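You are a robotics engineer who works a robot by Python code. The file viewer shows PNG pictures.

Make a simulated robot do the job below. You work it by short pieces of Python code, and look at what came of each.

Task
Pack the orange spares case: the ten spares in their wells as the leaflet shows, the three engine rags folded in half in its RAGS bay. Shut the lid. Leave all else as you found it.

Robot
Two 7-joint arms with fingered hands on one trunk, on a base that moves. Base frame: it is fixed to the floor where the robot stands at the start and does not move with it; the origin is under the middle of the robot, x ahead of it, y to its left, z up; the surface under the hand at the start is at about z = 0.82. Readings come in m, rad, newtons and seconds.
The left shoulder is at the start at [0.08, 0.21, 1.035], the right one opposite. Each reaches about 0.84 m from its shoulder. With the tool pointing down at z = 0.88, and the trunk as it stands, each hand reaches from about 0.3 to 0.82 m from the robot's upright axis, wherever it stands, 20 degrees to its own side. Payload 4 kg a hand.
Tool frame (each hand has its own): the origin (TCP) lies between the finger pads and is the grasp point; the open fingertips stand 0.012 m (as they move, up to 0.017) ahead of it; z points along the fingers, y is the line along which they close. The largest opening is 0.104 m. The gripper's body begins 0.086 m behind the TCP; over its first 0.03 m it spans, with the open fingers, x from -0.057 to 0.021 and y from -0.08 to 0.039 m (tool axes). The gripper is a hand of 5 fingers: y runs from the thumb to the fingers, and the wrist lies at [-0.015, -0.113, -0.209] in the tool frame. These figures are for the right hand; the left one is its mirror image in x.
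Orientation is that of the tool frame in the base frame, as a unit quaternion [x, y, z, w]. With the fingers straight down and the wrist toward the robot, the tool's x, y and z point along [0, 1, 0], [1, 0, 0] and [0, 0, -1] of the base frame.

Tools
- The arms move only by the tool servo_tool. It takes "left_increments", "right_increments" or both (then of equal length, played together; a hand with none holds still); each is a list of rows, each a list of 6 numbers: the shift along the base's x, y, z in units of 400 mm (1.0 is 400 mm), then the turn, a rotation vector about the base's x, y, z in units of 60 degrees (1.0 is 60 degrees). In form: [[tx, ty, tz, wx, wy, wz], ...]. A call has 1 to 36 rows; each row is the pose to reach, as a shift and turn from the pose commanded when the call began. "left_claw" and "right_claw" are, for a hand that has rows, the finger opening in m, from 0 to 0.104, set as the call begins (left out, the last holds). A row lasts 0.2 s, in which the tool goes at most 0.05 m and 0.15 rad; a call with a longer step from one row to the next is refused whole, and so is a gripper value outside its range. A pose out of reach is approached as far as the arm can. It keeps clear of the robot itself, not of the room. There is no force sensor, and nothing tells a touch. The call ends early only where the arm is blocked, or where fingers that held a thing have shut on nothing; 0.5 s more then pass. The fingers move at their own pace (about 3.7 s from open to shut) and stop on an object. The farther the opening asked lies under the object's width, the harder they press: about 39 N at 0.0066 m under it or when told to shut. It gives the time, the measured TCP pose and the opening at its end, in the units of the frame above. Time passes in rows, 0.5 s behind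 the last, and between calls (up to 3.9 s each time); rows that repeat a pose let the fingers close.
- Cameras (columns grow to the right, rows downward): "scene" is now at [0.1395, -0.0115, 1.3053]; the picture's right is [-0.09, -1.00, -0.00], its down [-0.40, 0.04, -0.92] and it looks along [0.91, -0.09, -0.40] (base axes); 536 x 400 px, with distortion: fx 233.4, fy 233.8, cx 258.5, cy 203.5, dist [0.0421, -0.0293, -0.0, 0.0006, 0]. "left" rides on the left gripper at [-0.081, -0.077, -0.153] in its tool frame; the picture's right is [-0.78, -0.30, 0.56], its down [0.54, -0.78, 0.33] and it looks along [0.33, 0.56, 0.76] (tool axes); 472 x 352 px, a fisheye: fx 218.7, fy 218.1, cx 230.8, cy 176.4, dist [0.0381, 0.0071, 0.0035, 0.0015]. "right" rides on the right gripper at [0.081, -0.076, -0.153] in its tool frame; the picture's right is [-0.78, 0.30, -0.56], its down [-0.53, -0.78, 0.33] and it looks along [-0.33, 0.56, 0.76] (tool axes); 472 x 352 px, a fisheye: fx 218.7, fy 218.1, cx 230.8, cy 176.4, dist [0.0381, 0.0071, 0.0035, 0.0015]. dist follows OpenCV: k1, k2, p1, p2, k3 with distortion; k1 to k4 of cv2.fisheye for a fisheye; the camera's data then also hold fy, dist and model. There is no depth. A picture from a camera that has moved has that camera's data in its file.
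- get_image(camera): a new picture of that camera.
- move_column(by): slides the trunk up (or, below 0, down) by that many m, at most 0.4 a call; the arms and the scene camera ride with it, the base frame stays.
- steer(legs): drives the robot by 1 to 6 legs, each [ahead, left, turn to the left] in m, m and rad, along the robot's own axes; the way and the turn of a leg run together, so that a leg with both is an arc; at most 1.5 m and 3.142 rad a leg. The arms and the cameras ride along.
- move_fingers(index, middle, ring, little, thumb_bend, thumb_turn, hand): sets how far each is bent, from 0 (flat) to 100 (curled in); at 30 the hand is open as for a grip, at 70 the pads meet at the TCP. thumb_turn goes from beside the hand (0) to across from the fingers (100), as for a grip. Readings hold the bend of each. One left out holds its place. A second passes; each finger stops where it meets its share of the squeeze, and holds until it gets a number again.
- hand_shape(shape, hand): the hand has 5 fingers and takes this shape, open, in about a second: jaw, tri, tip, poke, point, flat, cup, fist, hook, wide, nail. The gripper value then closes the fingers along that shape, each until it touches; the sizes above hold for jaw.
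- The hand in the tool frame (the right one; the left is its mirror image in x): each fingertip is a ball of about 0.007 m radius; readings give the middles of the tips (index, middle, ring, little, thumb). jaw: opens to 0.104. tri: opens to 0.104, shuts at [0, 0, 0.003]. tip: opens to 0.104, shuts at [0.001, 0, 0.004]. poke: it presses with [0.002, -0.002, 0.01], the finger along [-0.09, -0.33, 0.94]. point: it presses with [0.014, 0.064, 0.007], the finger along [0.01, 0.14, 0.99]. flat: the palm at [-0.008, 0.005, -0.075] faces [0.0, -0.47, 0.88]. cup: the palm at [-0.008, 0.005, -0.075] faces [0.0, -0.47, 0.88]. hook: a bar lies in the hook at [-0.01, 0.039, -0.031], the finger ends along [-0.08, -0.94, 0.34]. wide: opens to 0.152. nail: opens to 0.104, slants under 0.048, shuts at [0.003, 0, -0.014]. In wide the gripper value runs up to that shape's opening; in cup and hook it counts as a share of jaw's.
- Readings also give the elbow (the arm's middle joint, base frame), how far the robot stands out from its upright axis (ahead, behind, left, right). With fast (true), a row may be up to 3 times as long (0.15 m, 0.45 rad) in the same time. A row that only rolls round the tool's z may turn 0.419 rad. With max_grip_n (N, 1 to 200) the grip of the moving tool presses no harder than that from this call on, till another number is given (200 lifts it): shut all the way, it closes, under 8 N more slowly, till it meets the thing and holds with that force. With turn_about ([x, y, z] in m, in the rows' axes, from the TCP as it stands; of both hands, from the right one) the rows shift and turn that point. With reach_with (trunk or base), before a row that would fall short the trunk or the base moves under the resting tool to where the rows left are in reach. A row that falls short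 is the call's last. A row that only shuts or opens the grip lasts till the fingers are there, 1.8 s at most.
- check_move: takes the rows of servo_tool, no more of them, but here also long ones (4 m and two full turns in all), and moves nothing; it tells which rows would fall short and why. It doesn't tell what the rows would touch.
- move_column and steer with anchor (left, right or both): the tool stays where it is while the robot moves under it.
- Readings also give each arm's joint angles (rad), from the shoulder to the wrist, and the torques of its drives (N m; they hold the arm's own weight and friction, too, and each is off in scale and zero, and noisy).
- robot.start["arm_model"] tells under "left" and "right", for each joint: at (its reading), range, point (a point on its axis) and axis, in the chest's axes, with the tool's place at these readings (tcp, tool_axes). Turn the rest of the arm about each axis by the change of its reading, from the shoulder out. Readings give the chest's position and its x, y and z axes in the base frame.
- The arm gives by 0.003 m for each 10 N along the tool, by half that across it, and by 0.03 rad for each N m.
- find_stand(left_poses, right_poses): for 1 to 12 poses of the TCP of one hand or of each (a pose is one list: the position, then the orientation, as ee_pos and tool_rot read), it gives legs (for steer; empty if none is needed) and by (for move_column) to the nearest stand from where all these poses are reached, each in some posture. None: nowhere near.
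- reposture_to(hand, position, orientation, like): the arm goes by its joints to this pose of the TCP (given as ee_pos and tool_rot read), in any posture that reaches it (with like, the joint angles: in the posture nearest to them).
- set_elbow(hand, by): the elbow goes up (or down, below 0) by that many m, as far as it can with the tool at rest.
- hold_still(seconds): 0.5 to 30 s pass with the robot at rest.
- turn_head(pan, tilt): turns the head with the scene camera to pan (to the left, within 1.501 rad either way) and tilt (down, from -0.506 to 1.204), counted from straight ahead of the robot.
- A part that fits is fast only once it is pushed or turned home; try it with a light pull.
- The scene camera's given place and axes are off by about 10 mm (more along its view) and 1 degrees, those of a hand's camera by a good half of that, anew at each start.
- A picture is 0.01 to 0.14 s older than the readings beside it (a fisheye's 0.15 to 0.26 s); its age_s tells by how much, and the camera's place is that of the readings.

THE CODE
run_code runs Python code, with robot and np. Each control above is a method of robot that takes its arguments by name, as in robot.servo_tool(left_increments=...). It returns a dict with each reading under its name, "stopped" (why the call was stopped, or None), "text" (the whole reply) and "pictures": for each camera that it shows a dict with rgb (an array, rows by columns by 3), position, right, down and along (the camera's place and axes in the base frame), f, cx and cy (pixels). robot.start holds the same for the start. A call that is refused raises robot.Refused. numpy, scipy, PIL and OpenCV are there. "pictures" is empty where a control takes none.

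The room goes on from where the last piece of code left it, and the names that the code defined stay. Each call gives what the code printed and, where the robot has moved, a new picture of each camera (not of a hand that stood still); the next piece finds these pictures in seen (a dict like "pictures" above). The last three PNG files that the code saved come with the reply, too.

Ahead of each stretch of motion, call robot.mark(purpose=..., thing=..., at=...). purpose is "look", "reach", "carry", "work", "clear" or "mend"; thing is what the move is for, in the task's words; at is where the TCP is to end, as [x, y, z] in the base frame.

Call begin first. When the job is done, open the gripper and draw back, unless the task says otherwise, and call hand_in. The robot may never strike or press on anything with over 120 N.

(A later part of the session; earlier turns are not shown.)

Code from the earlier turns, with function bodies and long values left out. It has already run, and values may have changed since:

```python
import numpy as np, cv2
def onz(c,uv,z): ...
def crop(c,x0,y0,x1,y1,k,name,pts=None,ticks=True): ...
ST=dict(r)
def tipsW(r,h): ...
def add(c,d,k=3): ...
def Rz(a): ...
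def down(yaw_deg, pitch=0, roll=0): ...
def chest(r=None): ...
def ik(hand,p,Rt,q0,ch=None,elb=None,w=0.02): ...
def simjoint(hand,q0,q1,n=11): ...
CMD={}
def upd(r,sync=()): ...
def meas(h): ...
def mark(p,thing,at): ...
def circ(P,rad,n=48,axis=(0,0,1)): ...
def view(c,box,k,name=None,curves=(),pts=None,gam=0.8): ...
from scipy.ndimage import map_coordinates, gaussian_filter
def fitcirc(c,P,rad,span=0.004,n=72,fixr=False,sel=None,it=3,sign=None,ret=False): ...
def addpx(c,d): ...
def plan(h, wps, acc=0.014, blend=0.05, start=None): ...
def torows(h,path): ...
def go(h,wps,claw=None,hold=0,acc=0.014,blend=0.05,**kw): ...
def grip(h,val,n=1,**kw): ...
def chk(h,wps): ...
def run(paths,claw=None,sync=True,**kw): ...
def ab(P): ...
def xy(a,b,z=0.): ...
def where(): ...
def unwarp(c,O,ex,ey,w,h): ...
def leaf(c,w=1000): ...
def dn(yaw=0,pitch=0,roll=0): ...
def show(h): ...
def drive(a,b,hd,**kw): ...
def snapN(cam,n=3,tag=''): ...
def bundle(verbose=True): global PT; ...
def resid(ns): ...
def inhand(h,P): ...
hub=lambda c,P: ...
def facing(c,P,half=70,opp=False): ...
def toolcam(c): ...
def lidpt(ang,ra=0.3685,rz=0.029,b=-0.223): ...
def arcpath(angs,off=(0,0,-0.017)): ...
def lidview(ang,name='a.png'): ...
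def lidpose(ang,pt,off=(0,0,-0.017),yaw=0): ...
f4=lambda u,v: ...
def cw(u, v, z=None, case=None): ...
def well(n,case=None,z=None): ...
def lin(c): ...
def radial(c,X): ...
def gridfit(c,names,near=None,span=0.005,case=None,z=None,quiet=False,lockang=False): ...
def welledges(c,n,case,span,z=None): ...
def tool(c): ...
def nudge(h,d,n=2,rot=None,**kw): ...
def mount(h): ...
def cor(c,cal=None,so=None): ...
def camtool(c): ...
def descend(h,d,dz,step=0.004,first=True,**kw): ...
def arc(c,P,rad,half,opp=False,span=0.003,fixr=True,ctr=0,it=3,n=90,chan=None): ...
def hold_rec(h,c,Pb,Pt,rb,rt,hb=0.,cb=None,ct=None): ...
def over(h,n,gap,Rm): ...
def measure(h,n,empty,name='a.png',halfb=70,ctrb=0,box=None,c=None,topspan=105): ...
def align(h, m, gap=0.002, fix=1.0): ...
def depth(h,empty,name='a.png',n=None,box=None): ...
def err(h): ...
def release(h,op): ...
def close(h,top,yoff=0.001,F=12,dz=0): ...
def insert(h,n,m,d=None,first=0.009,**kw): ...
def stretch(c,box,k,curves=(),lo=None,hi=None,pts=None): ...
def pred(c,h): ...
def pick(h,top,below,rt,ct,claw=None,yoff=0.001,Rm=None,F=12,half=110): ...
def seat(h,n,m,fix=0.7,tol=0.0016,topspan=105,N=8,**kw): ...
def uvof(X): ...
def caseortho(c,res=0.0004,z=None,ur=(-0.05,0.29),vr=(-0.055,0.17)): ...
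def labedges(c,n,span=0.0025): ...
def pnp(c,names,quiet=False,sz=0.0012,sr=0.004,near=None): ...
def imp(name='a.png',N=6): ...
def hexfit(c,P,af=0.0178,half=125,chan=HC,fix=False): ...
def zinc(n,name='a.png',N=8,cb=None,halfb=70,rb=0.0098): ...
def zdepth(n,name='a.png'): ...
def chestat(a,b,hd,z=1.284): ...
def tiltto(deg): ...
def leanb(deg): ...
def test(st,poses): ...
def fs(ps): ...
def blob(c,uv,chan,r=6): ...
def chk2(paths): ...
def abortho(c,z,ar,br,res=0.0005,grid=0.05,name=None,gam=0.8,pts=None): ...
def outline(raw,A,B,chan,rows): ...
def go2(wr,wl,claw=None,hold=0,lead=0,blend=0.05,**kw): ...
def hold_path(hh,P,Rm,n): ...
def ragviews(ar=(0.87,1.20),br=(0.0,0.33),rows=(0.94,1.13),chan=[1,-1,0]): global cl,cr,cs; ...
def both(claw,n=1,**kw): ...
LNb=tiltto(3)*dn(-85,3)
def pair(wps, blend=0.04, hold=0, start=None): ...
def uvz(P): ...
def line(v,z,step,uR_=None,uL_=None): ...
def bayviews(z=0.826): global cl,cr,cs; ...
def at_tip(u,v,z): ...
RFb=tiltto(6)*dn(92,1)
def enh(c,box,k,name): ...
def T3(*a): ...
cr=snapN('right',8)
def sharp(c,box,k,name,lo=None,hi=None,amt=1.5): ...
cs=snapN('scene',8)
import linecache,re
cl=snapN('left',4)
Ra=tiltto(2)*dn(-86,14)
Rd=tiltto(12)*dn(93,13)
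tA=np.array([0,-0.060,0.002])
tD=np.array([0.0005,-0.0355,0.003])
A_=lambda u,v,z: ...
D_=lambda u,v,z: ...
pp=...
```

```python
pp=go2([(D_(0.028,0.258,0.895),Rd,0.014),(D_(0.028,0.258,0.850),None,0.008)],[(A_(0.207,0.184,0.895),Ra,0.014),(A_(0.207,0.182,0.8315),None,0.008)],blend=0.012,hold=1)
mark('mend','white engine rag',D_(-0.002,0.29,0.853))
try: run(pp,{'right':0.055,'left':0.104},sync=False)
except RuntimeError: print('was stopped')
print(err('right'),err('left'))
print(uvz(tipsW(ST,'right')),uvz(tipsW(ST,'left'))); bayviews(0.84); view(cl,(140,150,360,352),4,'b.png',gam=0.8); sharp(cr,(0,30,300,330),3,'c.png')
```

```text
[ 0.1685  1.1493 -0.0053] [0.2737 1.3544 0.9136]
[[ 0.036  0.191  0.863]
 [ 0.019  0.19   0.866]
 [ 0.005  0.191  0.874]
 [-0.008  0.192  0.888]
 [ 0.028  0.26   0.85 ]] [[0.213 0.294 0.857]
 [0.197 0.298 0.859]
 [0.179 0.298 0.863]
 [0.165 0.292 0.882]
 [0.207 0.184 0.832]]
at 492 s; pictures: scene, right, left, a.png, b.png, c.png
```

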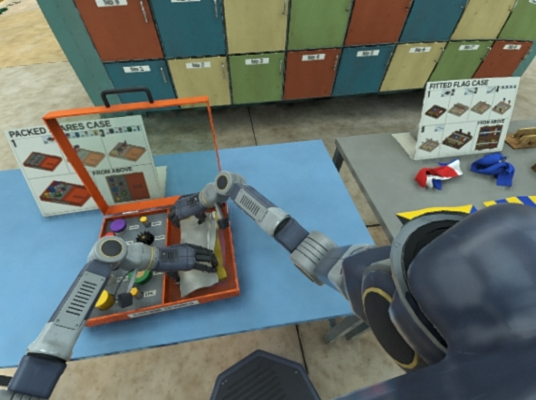

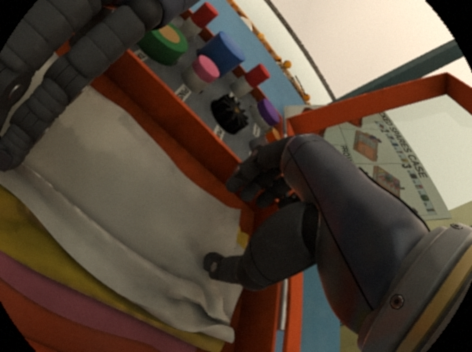

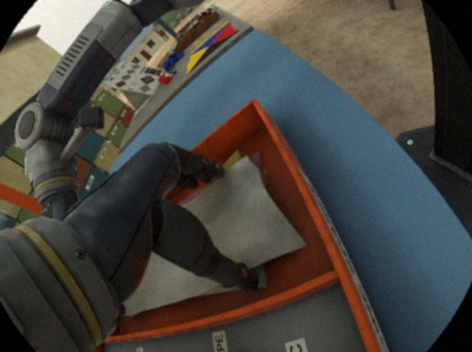

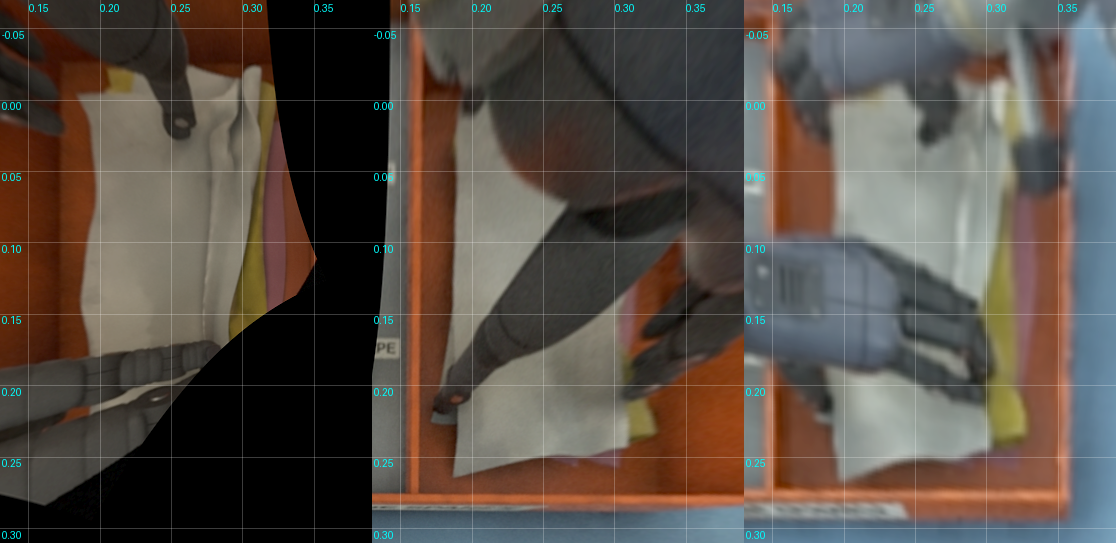

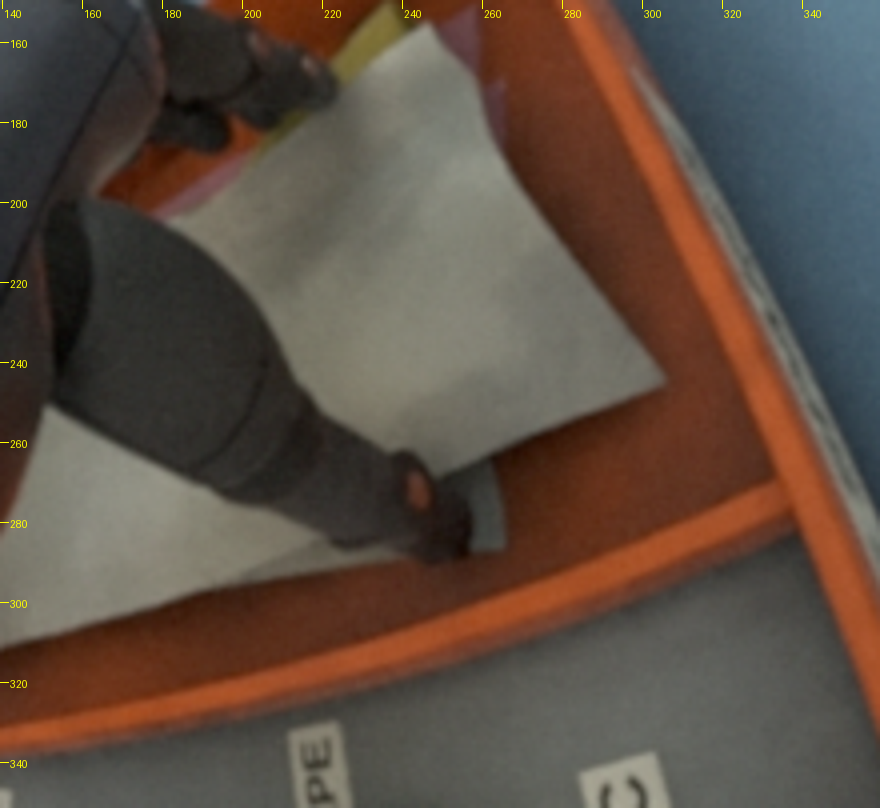

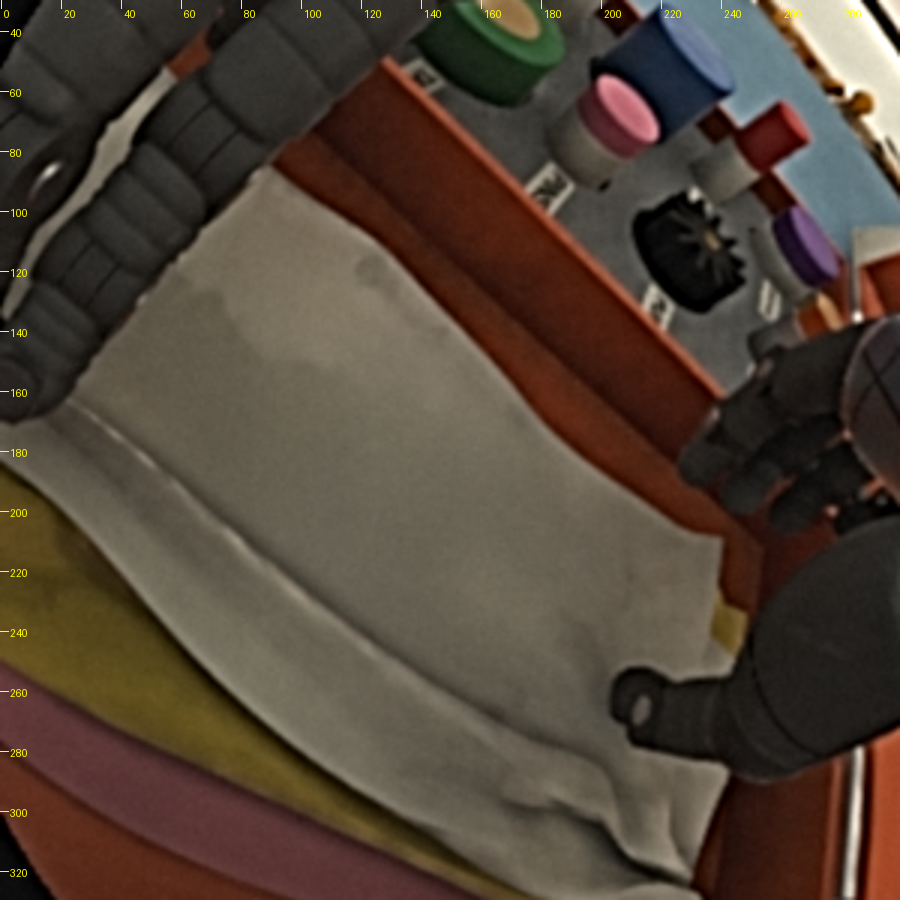

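```python
try: go('right',[(D_(0.007,0.279,0.851),None,0.006)],sync=False)
except RuntimeError: print('was stopped')
print(uvz(tipsW(ST,'right'))[4]); bayviews(0.84); view(cl,(110,150,360,352),4,'b.png',gam=0.8); sharp(cr,(0,30,300,352),3,'c.png')
```

```text
[0.007 0.281 0.851]
at 497 s; pictures: scene, right, left, a.png, b.png, c.png
```

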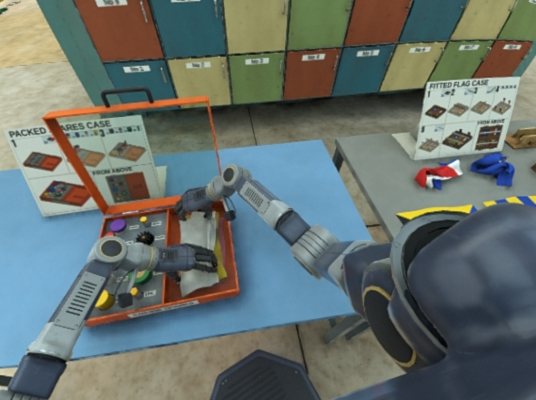

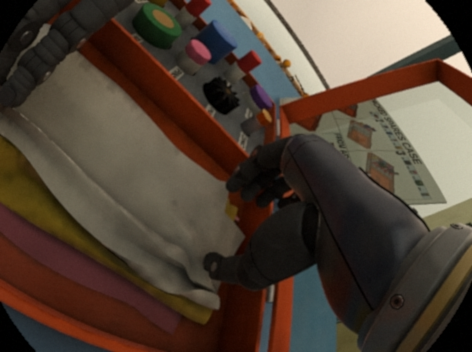

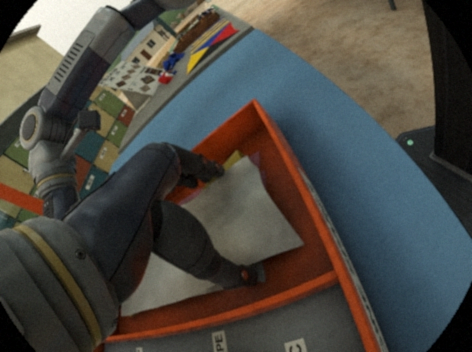

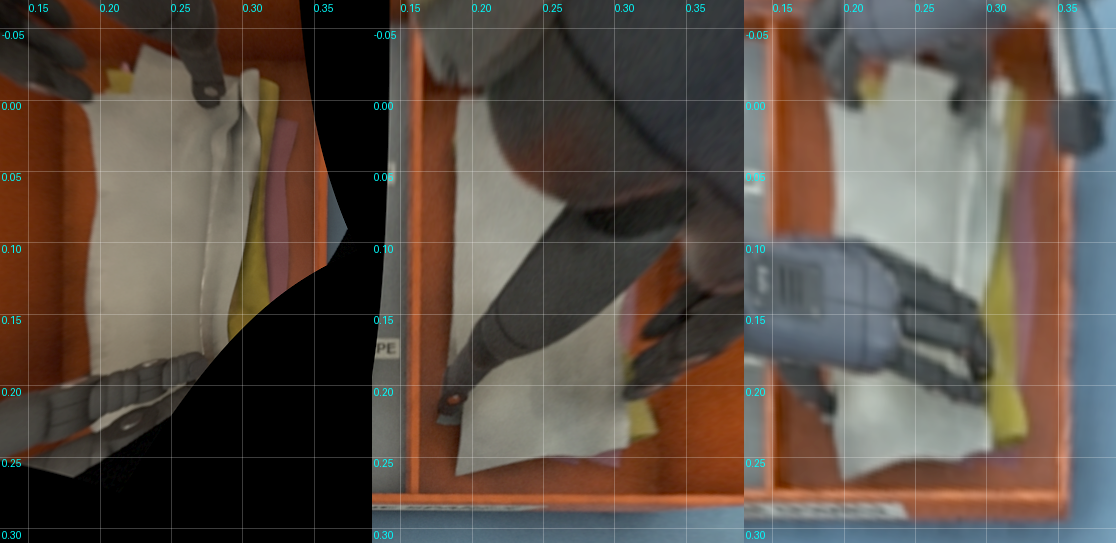

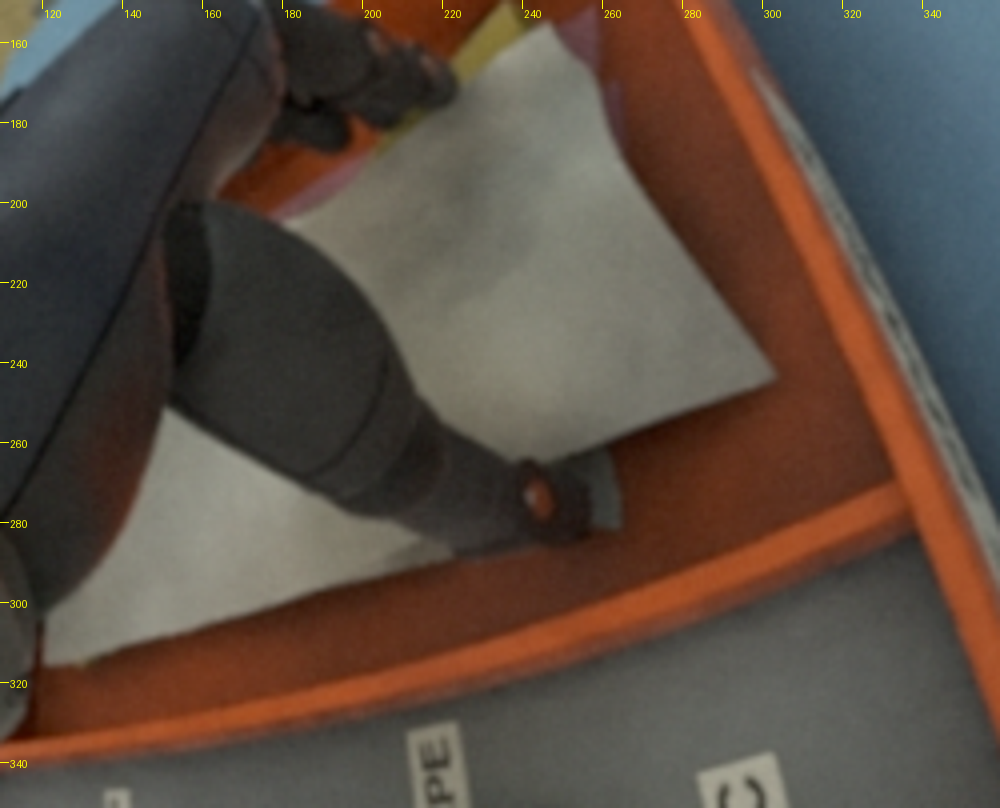

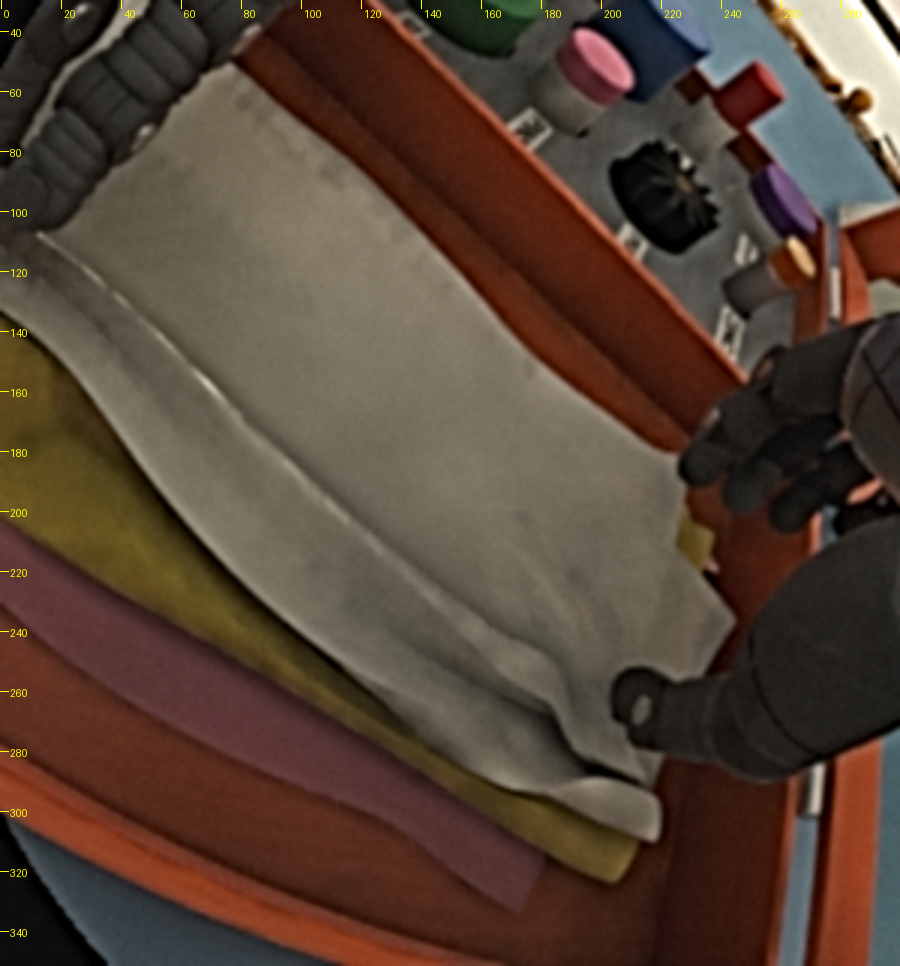

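```python
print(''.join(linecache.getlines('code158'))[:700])
wps=[(D_(0.012,0.274,0.864),None,0.01),(D_(0.030,0.256,0.862),None,0.012),(D_(0.030,0.256,0.843),None,0.008),(D_(0.012,0.274,0.843),None,0.006)]
try: go('right',wps,blend=0.005,sync=False)
except RuntimeError: print('was stopped')
print(err('right'),uvz(tipsW(ST,'right'))[4]); bayviews(0.84); view(cl,(110,150,360,352),4,'b.png',gam=0.8); sharp(cr,(0,30,300,352),3,'c.png')
```

```text
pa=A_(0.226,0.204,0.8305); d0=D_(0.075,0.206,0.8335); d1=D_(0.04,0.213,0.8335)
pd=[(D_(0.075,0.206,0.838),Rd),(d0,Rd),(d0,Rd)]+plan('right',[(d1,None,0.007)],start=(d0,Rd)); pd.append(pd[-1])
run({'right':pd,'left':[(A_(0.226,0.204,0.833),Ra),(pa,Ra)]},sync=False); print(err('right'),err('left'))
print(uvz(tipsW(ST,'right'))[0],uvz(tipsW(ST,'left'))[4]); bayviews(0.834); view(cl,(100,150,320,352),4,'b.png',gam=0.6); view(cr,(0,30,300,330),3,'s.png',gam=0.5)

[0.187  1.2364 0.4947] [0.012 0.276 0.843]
at 502 s; pictures: scene, right, a.png, b.png, c.png
```

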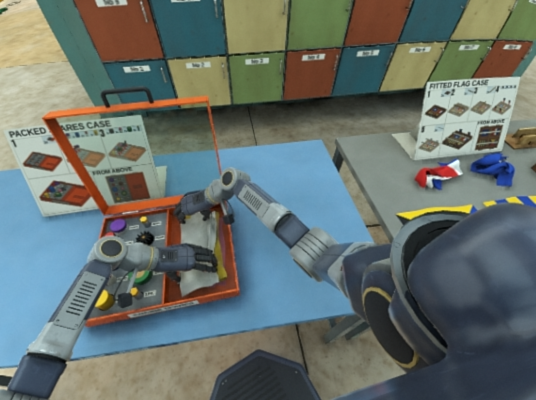

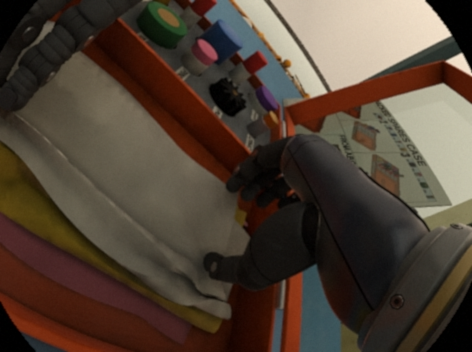

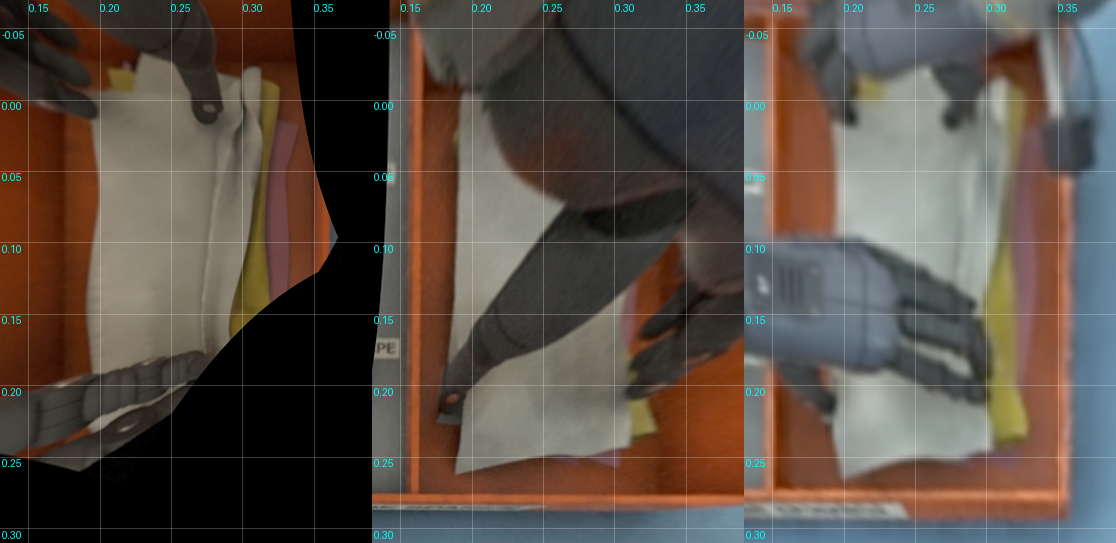

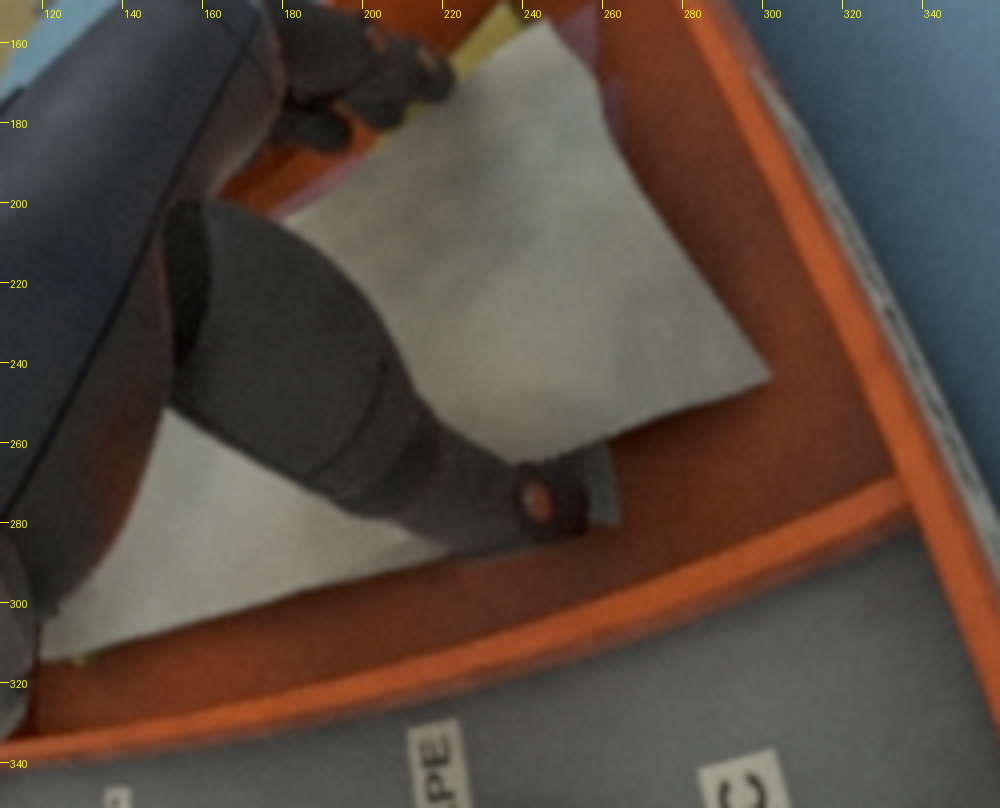

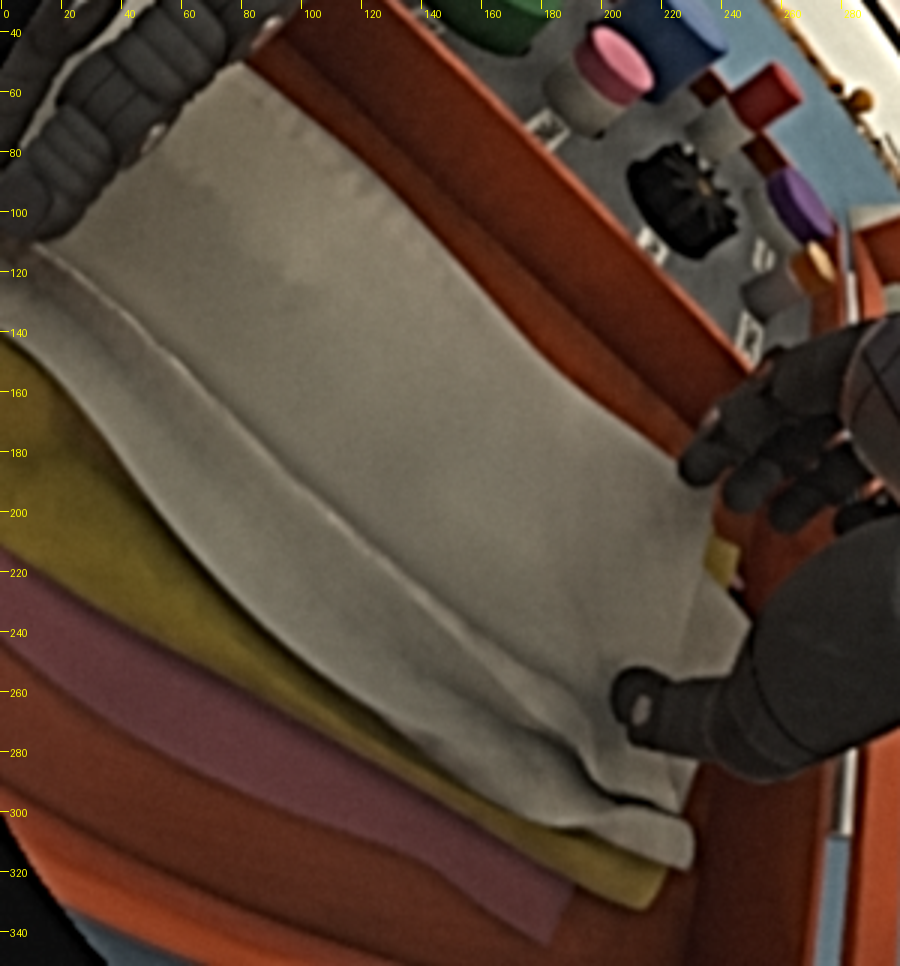

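```python
Rd=tiltto(14)*dn(93,17)
wps=[(D_(0.015,0.272,0.860),Rd,0.01),(D_(0.034,0.256,0.859),None,0.012),(D_(0.034,0.256,0.8355),None,0.008),(D_(0.013,0.278,0.8355),None,0.006)]
pd=plan('right',wps,blend=0.004)
try: run({'right':pd+[pd[-1]],'left':[(A_(0.207,0.183,0.8305),Ra),(A_(0.207,0.183,0.8295),Ra)]},sync=False)
except RuntimeError: print('was stopped')
print(err('right'),err('left'),uvz(tipsW(ST,'right')),uvz(tipsW(ST,'left'))[4]); bayviews(0.84); view(cl,(110,150,360,352),4,'b.png',gam=0.8); sharp(cr,(0,30,300,352),3,'c.png')
```

```text
right off by [0.0006 0.0003 0.0036] 0.005593162776119029
[0.5861 0.2714 3.6433] [0.2614 0.7721 1.8136] [[ 0.023  0.211  0.856]
 [ 0.006  0.21   0.86 ]
 [-0.008  0.212  0.868]
 [-0.02   0.213  0.883]
 [ 0.013  0.279  0.839]] [0.208 0.187 0.834]
at 508 s; pictures: scene, right, a.png, b.png, c.png
```

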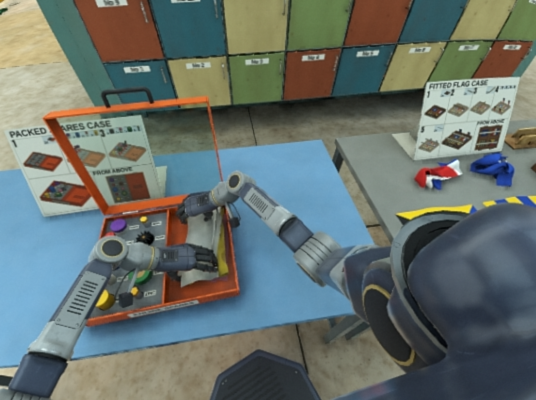

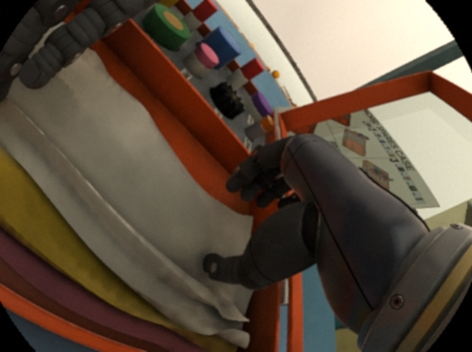

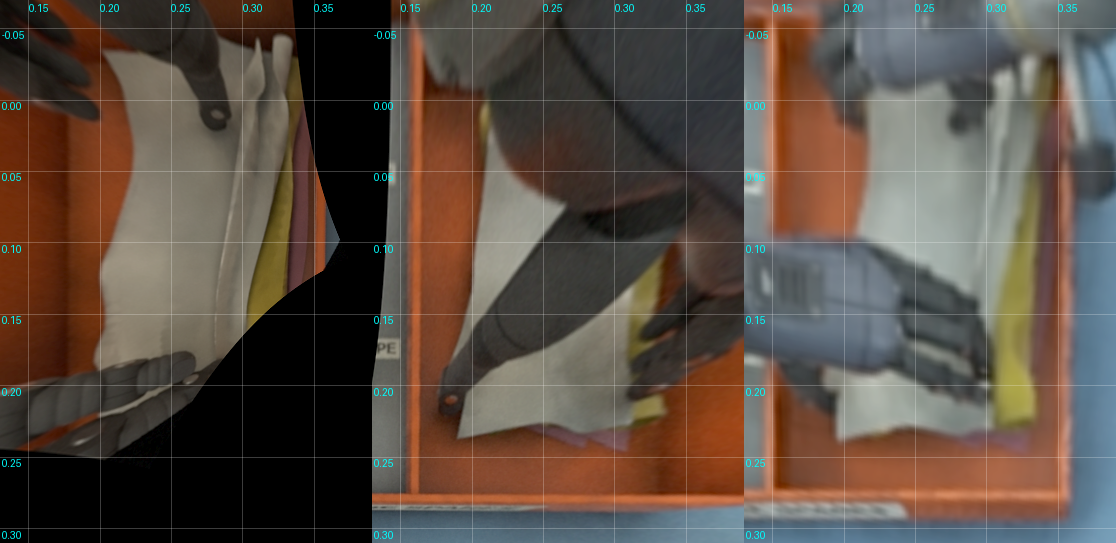

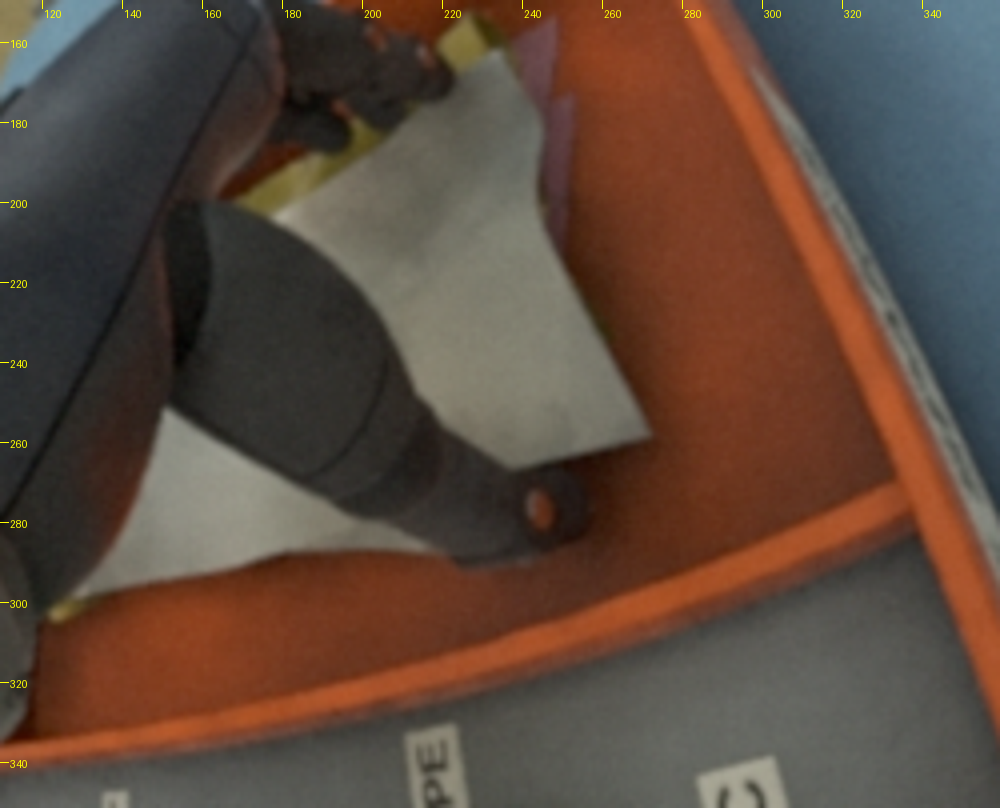

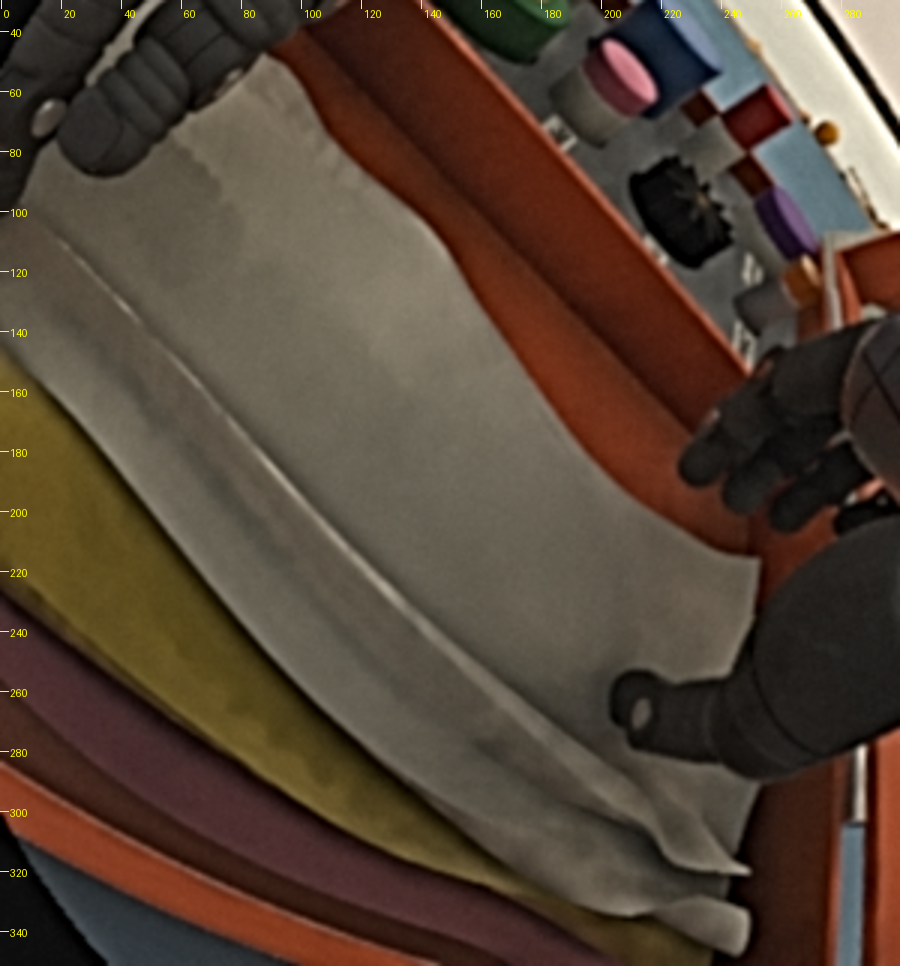

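```python
mark('clear','white engine rag',cw(0.045,0.30,0.96))
pR,pL=CMD['right'][0],CMD['left'][0]
pp=go2([(pR+[0,0,0.035],None,0.012),(cw(0.045,0.295,0.955),RFb,0.025)],[(pL+[0,0,0.04],None,0.012),(cw(0.215,0.235,0.96),LNb,0.025)],blend=0.02,hold=1)
try: run(pp,sync=False)
except RuntimeError: print('was stopped')
bayviews(0.838); cr=snapN('right',6); cl=snapN('left',6); cs=snapN('scene',6)
sharp(cr,(5,60,270,290),4,'b.png'); sharp(cl,(130,150,340,352),5,'c.png')
```

```text
at 510 s; pictures: scene, right, left, a.png, b.png, c.png
```

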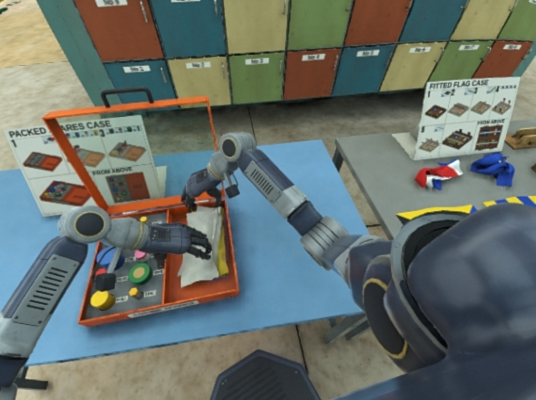

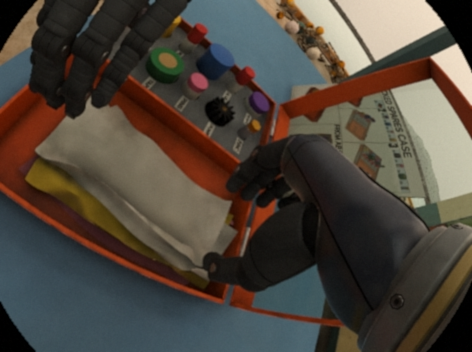

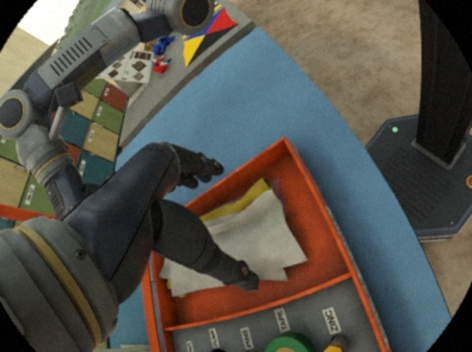

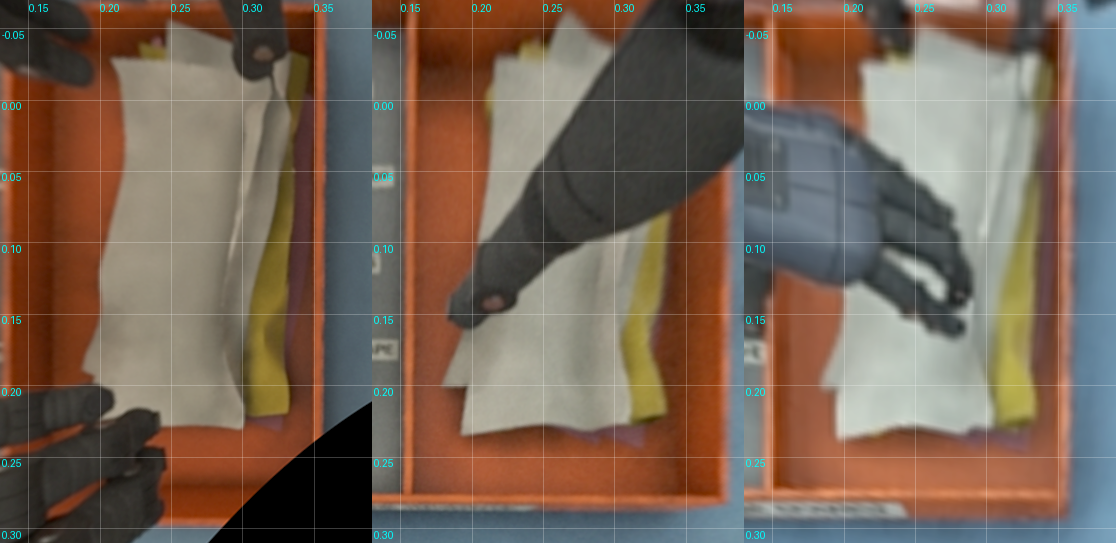

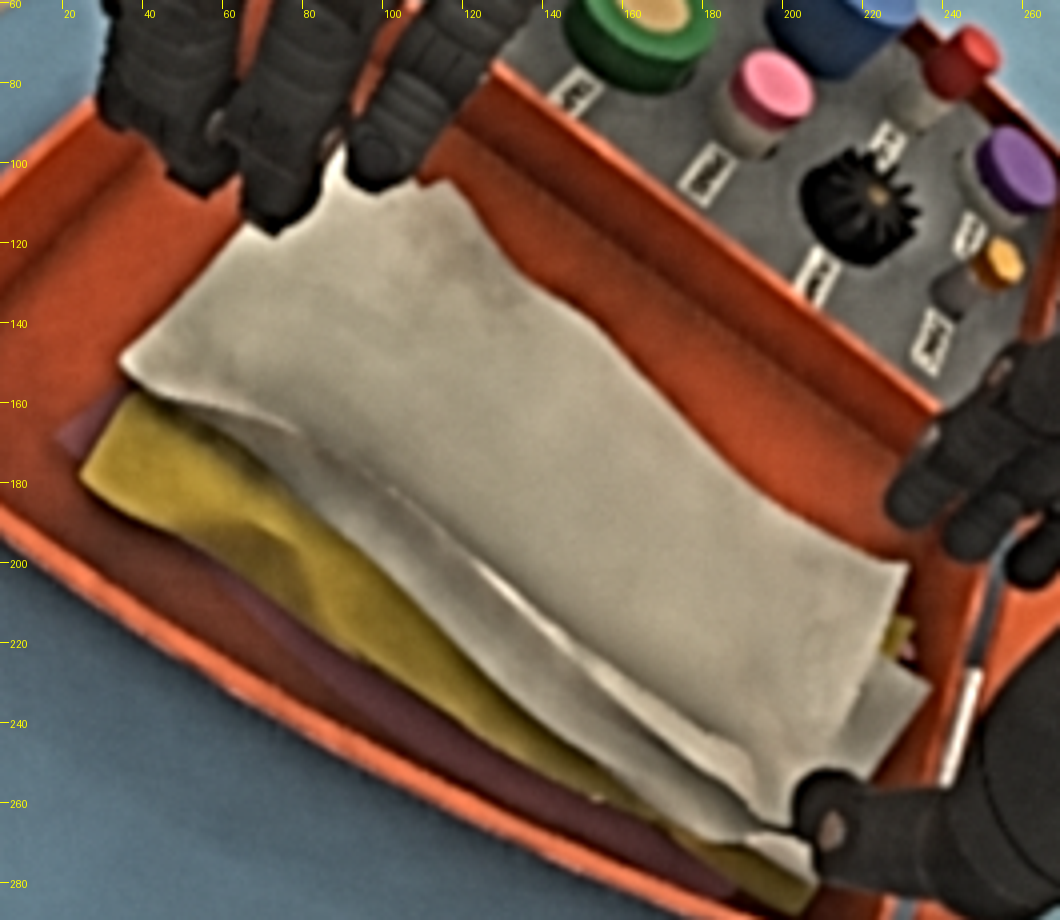

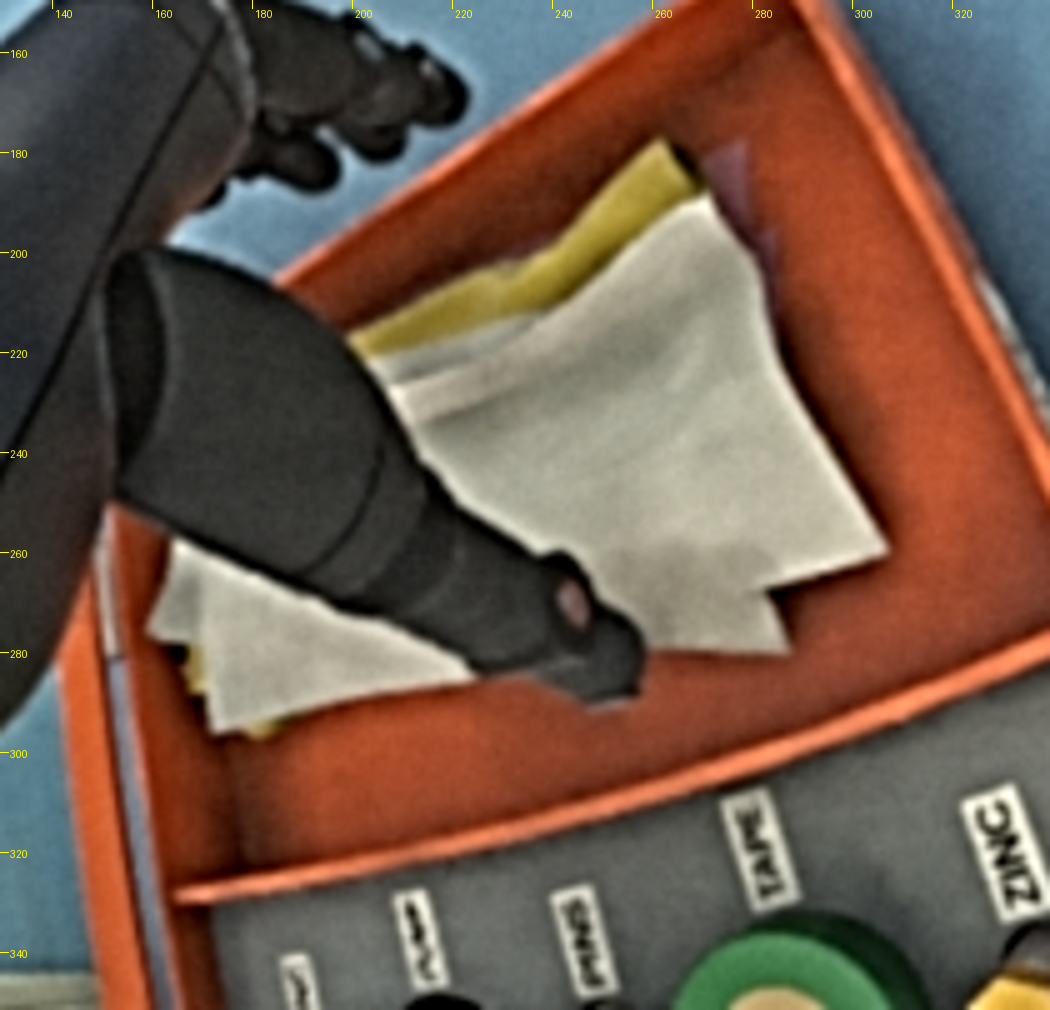

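```python
T3((cl,(171.5,296)),(cr,(231,200.5)))
T3((cl,(159,276.5)),(cr,(237,231.5)))
T3((cl,(287.5,280.5)),(cr,(117,104)))
for uv in [(287.5,280.5),(307,260),(282,267.5),(258,279)]: print(uv,uvz(onz(cor(cl),uv,0.826)))
for uv in [(231,200.5),(205,189),(190,179),(225,224),(237,231.5),(218,232)]: print(uv,uvz(onz(cor(cr),uv,0.842)))
Rp=tiltto(22)*dn(102,12); tP=np.array([0.0005,-0.023,0.003]); P_=lambda u,v,z: cw(u,v,z)-Rp.apply(tP)
print(uvz(P_(-0.016,0.224,0.838)+Rp.apply(np.array([[0.006,0.0225,0.004],[-0.011,0.0225,0.004],[-0.027,0.0225,0.001],[-0.043,0.025,-0.012],[-0.058,0.045,-0.05],[-0.058,-0.05,-0.1],[0,-0.04,-0.02],[0.081,-0.076,-0.153],[-0.015,-0.113,-0.209]]))))
pp=go2([(P_(-0.010,0.224,0.89),Rp,0.018),(P_(-0.016,0.224,0.8355),None,0.008)],[(A_(0.185,0.19,0.885),Ra,0.018),(A_(0.185,0.189,0.8305),None,0.008)],blend=0.012,hold=1)
chk2(pp); print(len(pp['right'])); test((1.4418,0.0283,20),[('right','pin',P_(-0.016,0.224,0.8355),Rp)])
```

```text
[[-0.021  0.215  0.847]] [array([-0.5,  0.4]), array([-0.8,  0.2])]
[[-0.041  0.257  0.855]] [array([-0.7,  0.4]), array([-1.1,  0.2])]
[[0.192 0.178 0.825]] [array([-0.9,  1.3]), array([-1.4,  0.1])]
(287.5, 280.5) [[0.195 0.179 0.826]]
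(307, 260) [[0.23  0.194 0.826]]
(282, 267.5) [[0.194 0.199 0.826]]
(258, 279) [[0.152 0.197 0.826]]
(231, 200.5) [[-0.025  0.21   0.842]]
(205, 189) [[0.022 0.219 0.842]]
(190, 179) [[0.049 0.219 0.842]]
(225, 224) [[-0.028  0.249  0.842]]
(237, 231.5) [[-0.052  0.25   0.842]]
(218, 232) [[-0.021  0.265  0.842]]
[[-0.002  0.18   0.84 ]
 [-0.017  0.178  0.847]
 [-0.031  0.176  0.855]
 [-0.041  0.173  0.873]
 [-0.038  0.159  0.916]
 [-0.04   0.26   0.951]
 [-0.012  0.245  0.857]
 [ 0.1    0.316  0.946]
 [ 0.023  0.348  1.029]]
every row is in reach
16
  right pin e 0.000 [ 0.    0.84 -0.39  0.55  1.1  -0.93 -1.76] elb [[1.1  0.13 1.07]] wr [[ 0.85 -0.03  1.03]] sh [[1.3  0.2  1.28]]
at 510 s; pictures: scene
```

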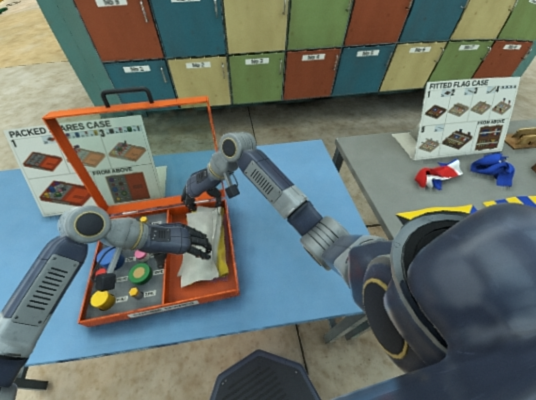

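```python
Ra=tiltto(2)*dn(-86,17)
pp=go2([(P_(-0.006,0.228,0.89),Rp,0.018),(P_(-0.011,0.228,0.836),None,0.008)],[(A_(0.184,0.19,0.885),Ra,0.018),(A_(0.184,0.1895,0.8305),None,0.008)],blend=0.012,hold=1)
pd=plan('left',[(A_(0.206,0.187,0.8305),None,0.006)],start=(A_(0.184,0.1895,0.8305),Ra))
pp['left']+=pd+[pd[-1]]; pp['right']+=[pp['right'][-1]]*(len(pd)+1)
mark('mend','white engine rag',A_(0.22,0.186,0.8305))
try: run(pp,{'right':0.03},sync=False)
except RuntimeError: print('was stopped')
print(err('right'),err('left'),uvz(tipsW(ST,'right')),uvz(tipsW(ST,'left'))[4]); bayviews(0.836); view(cl,(110,150,360,352),4,'b.png',gam=0.8); sharp(cr,(0,30,300,352),3,'c.png')
```

```text
[-0.3848  0.9411  1.8659] [-0.7942  1.0396  1.9187] [[ 0.003  0.186  0.839]
 [-0.013  0.183  0.846]
 [-0.026  0.181  0.855]
 [-0.035  0.18   0.873]
 [-0.012  0.229  0.838]] [0.205 0.189 0.834]
at 516 s; pictures: scene, right, left, a.png, b.png, c.png
```

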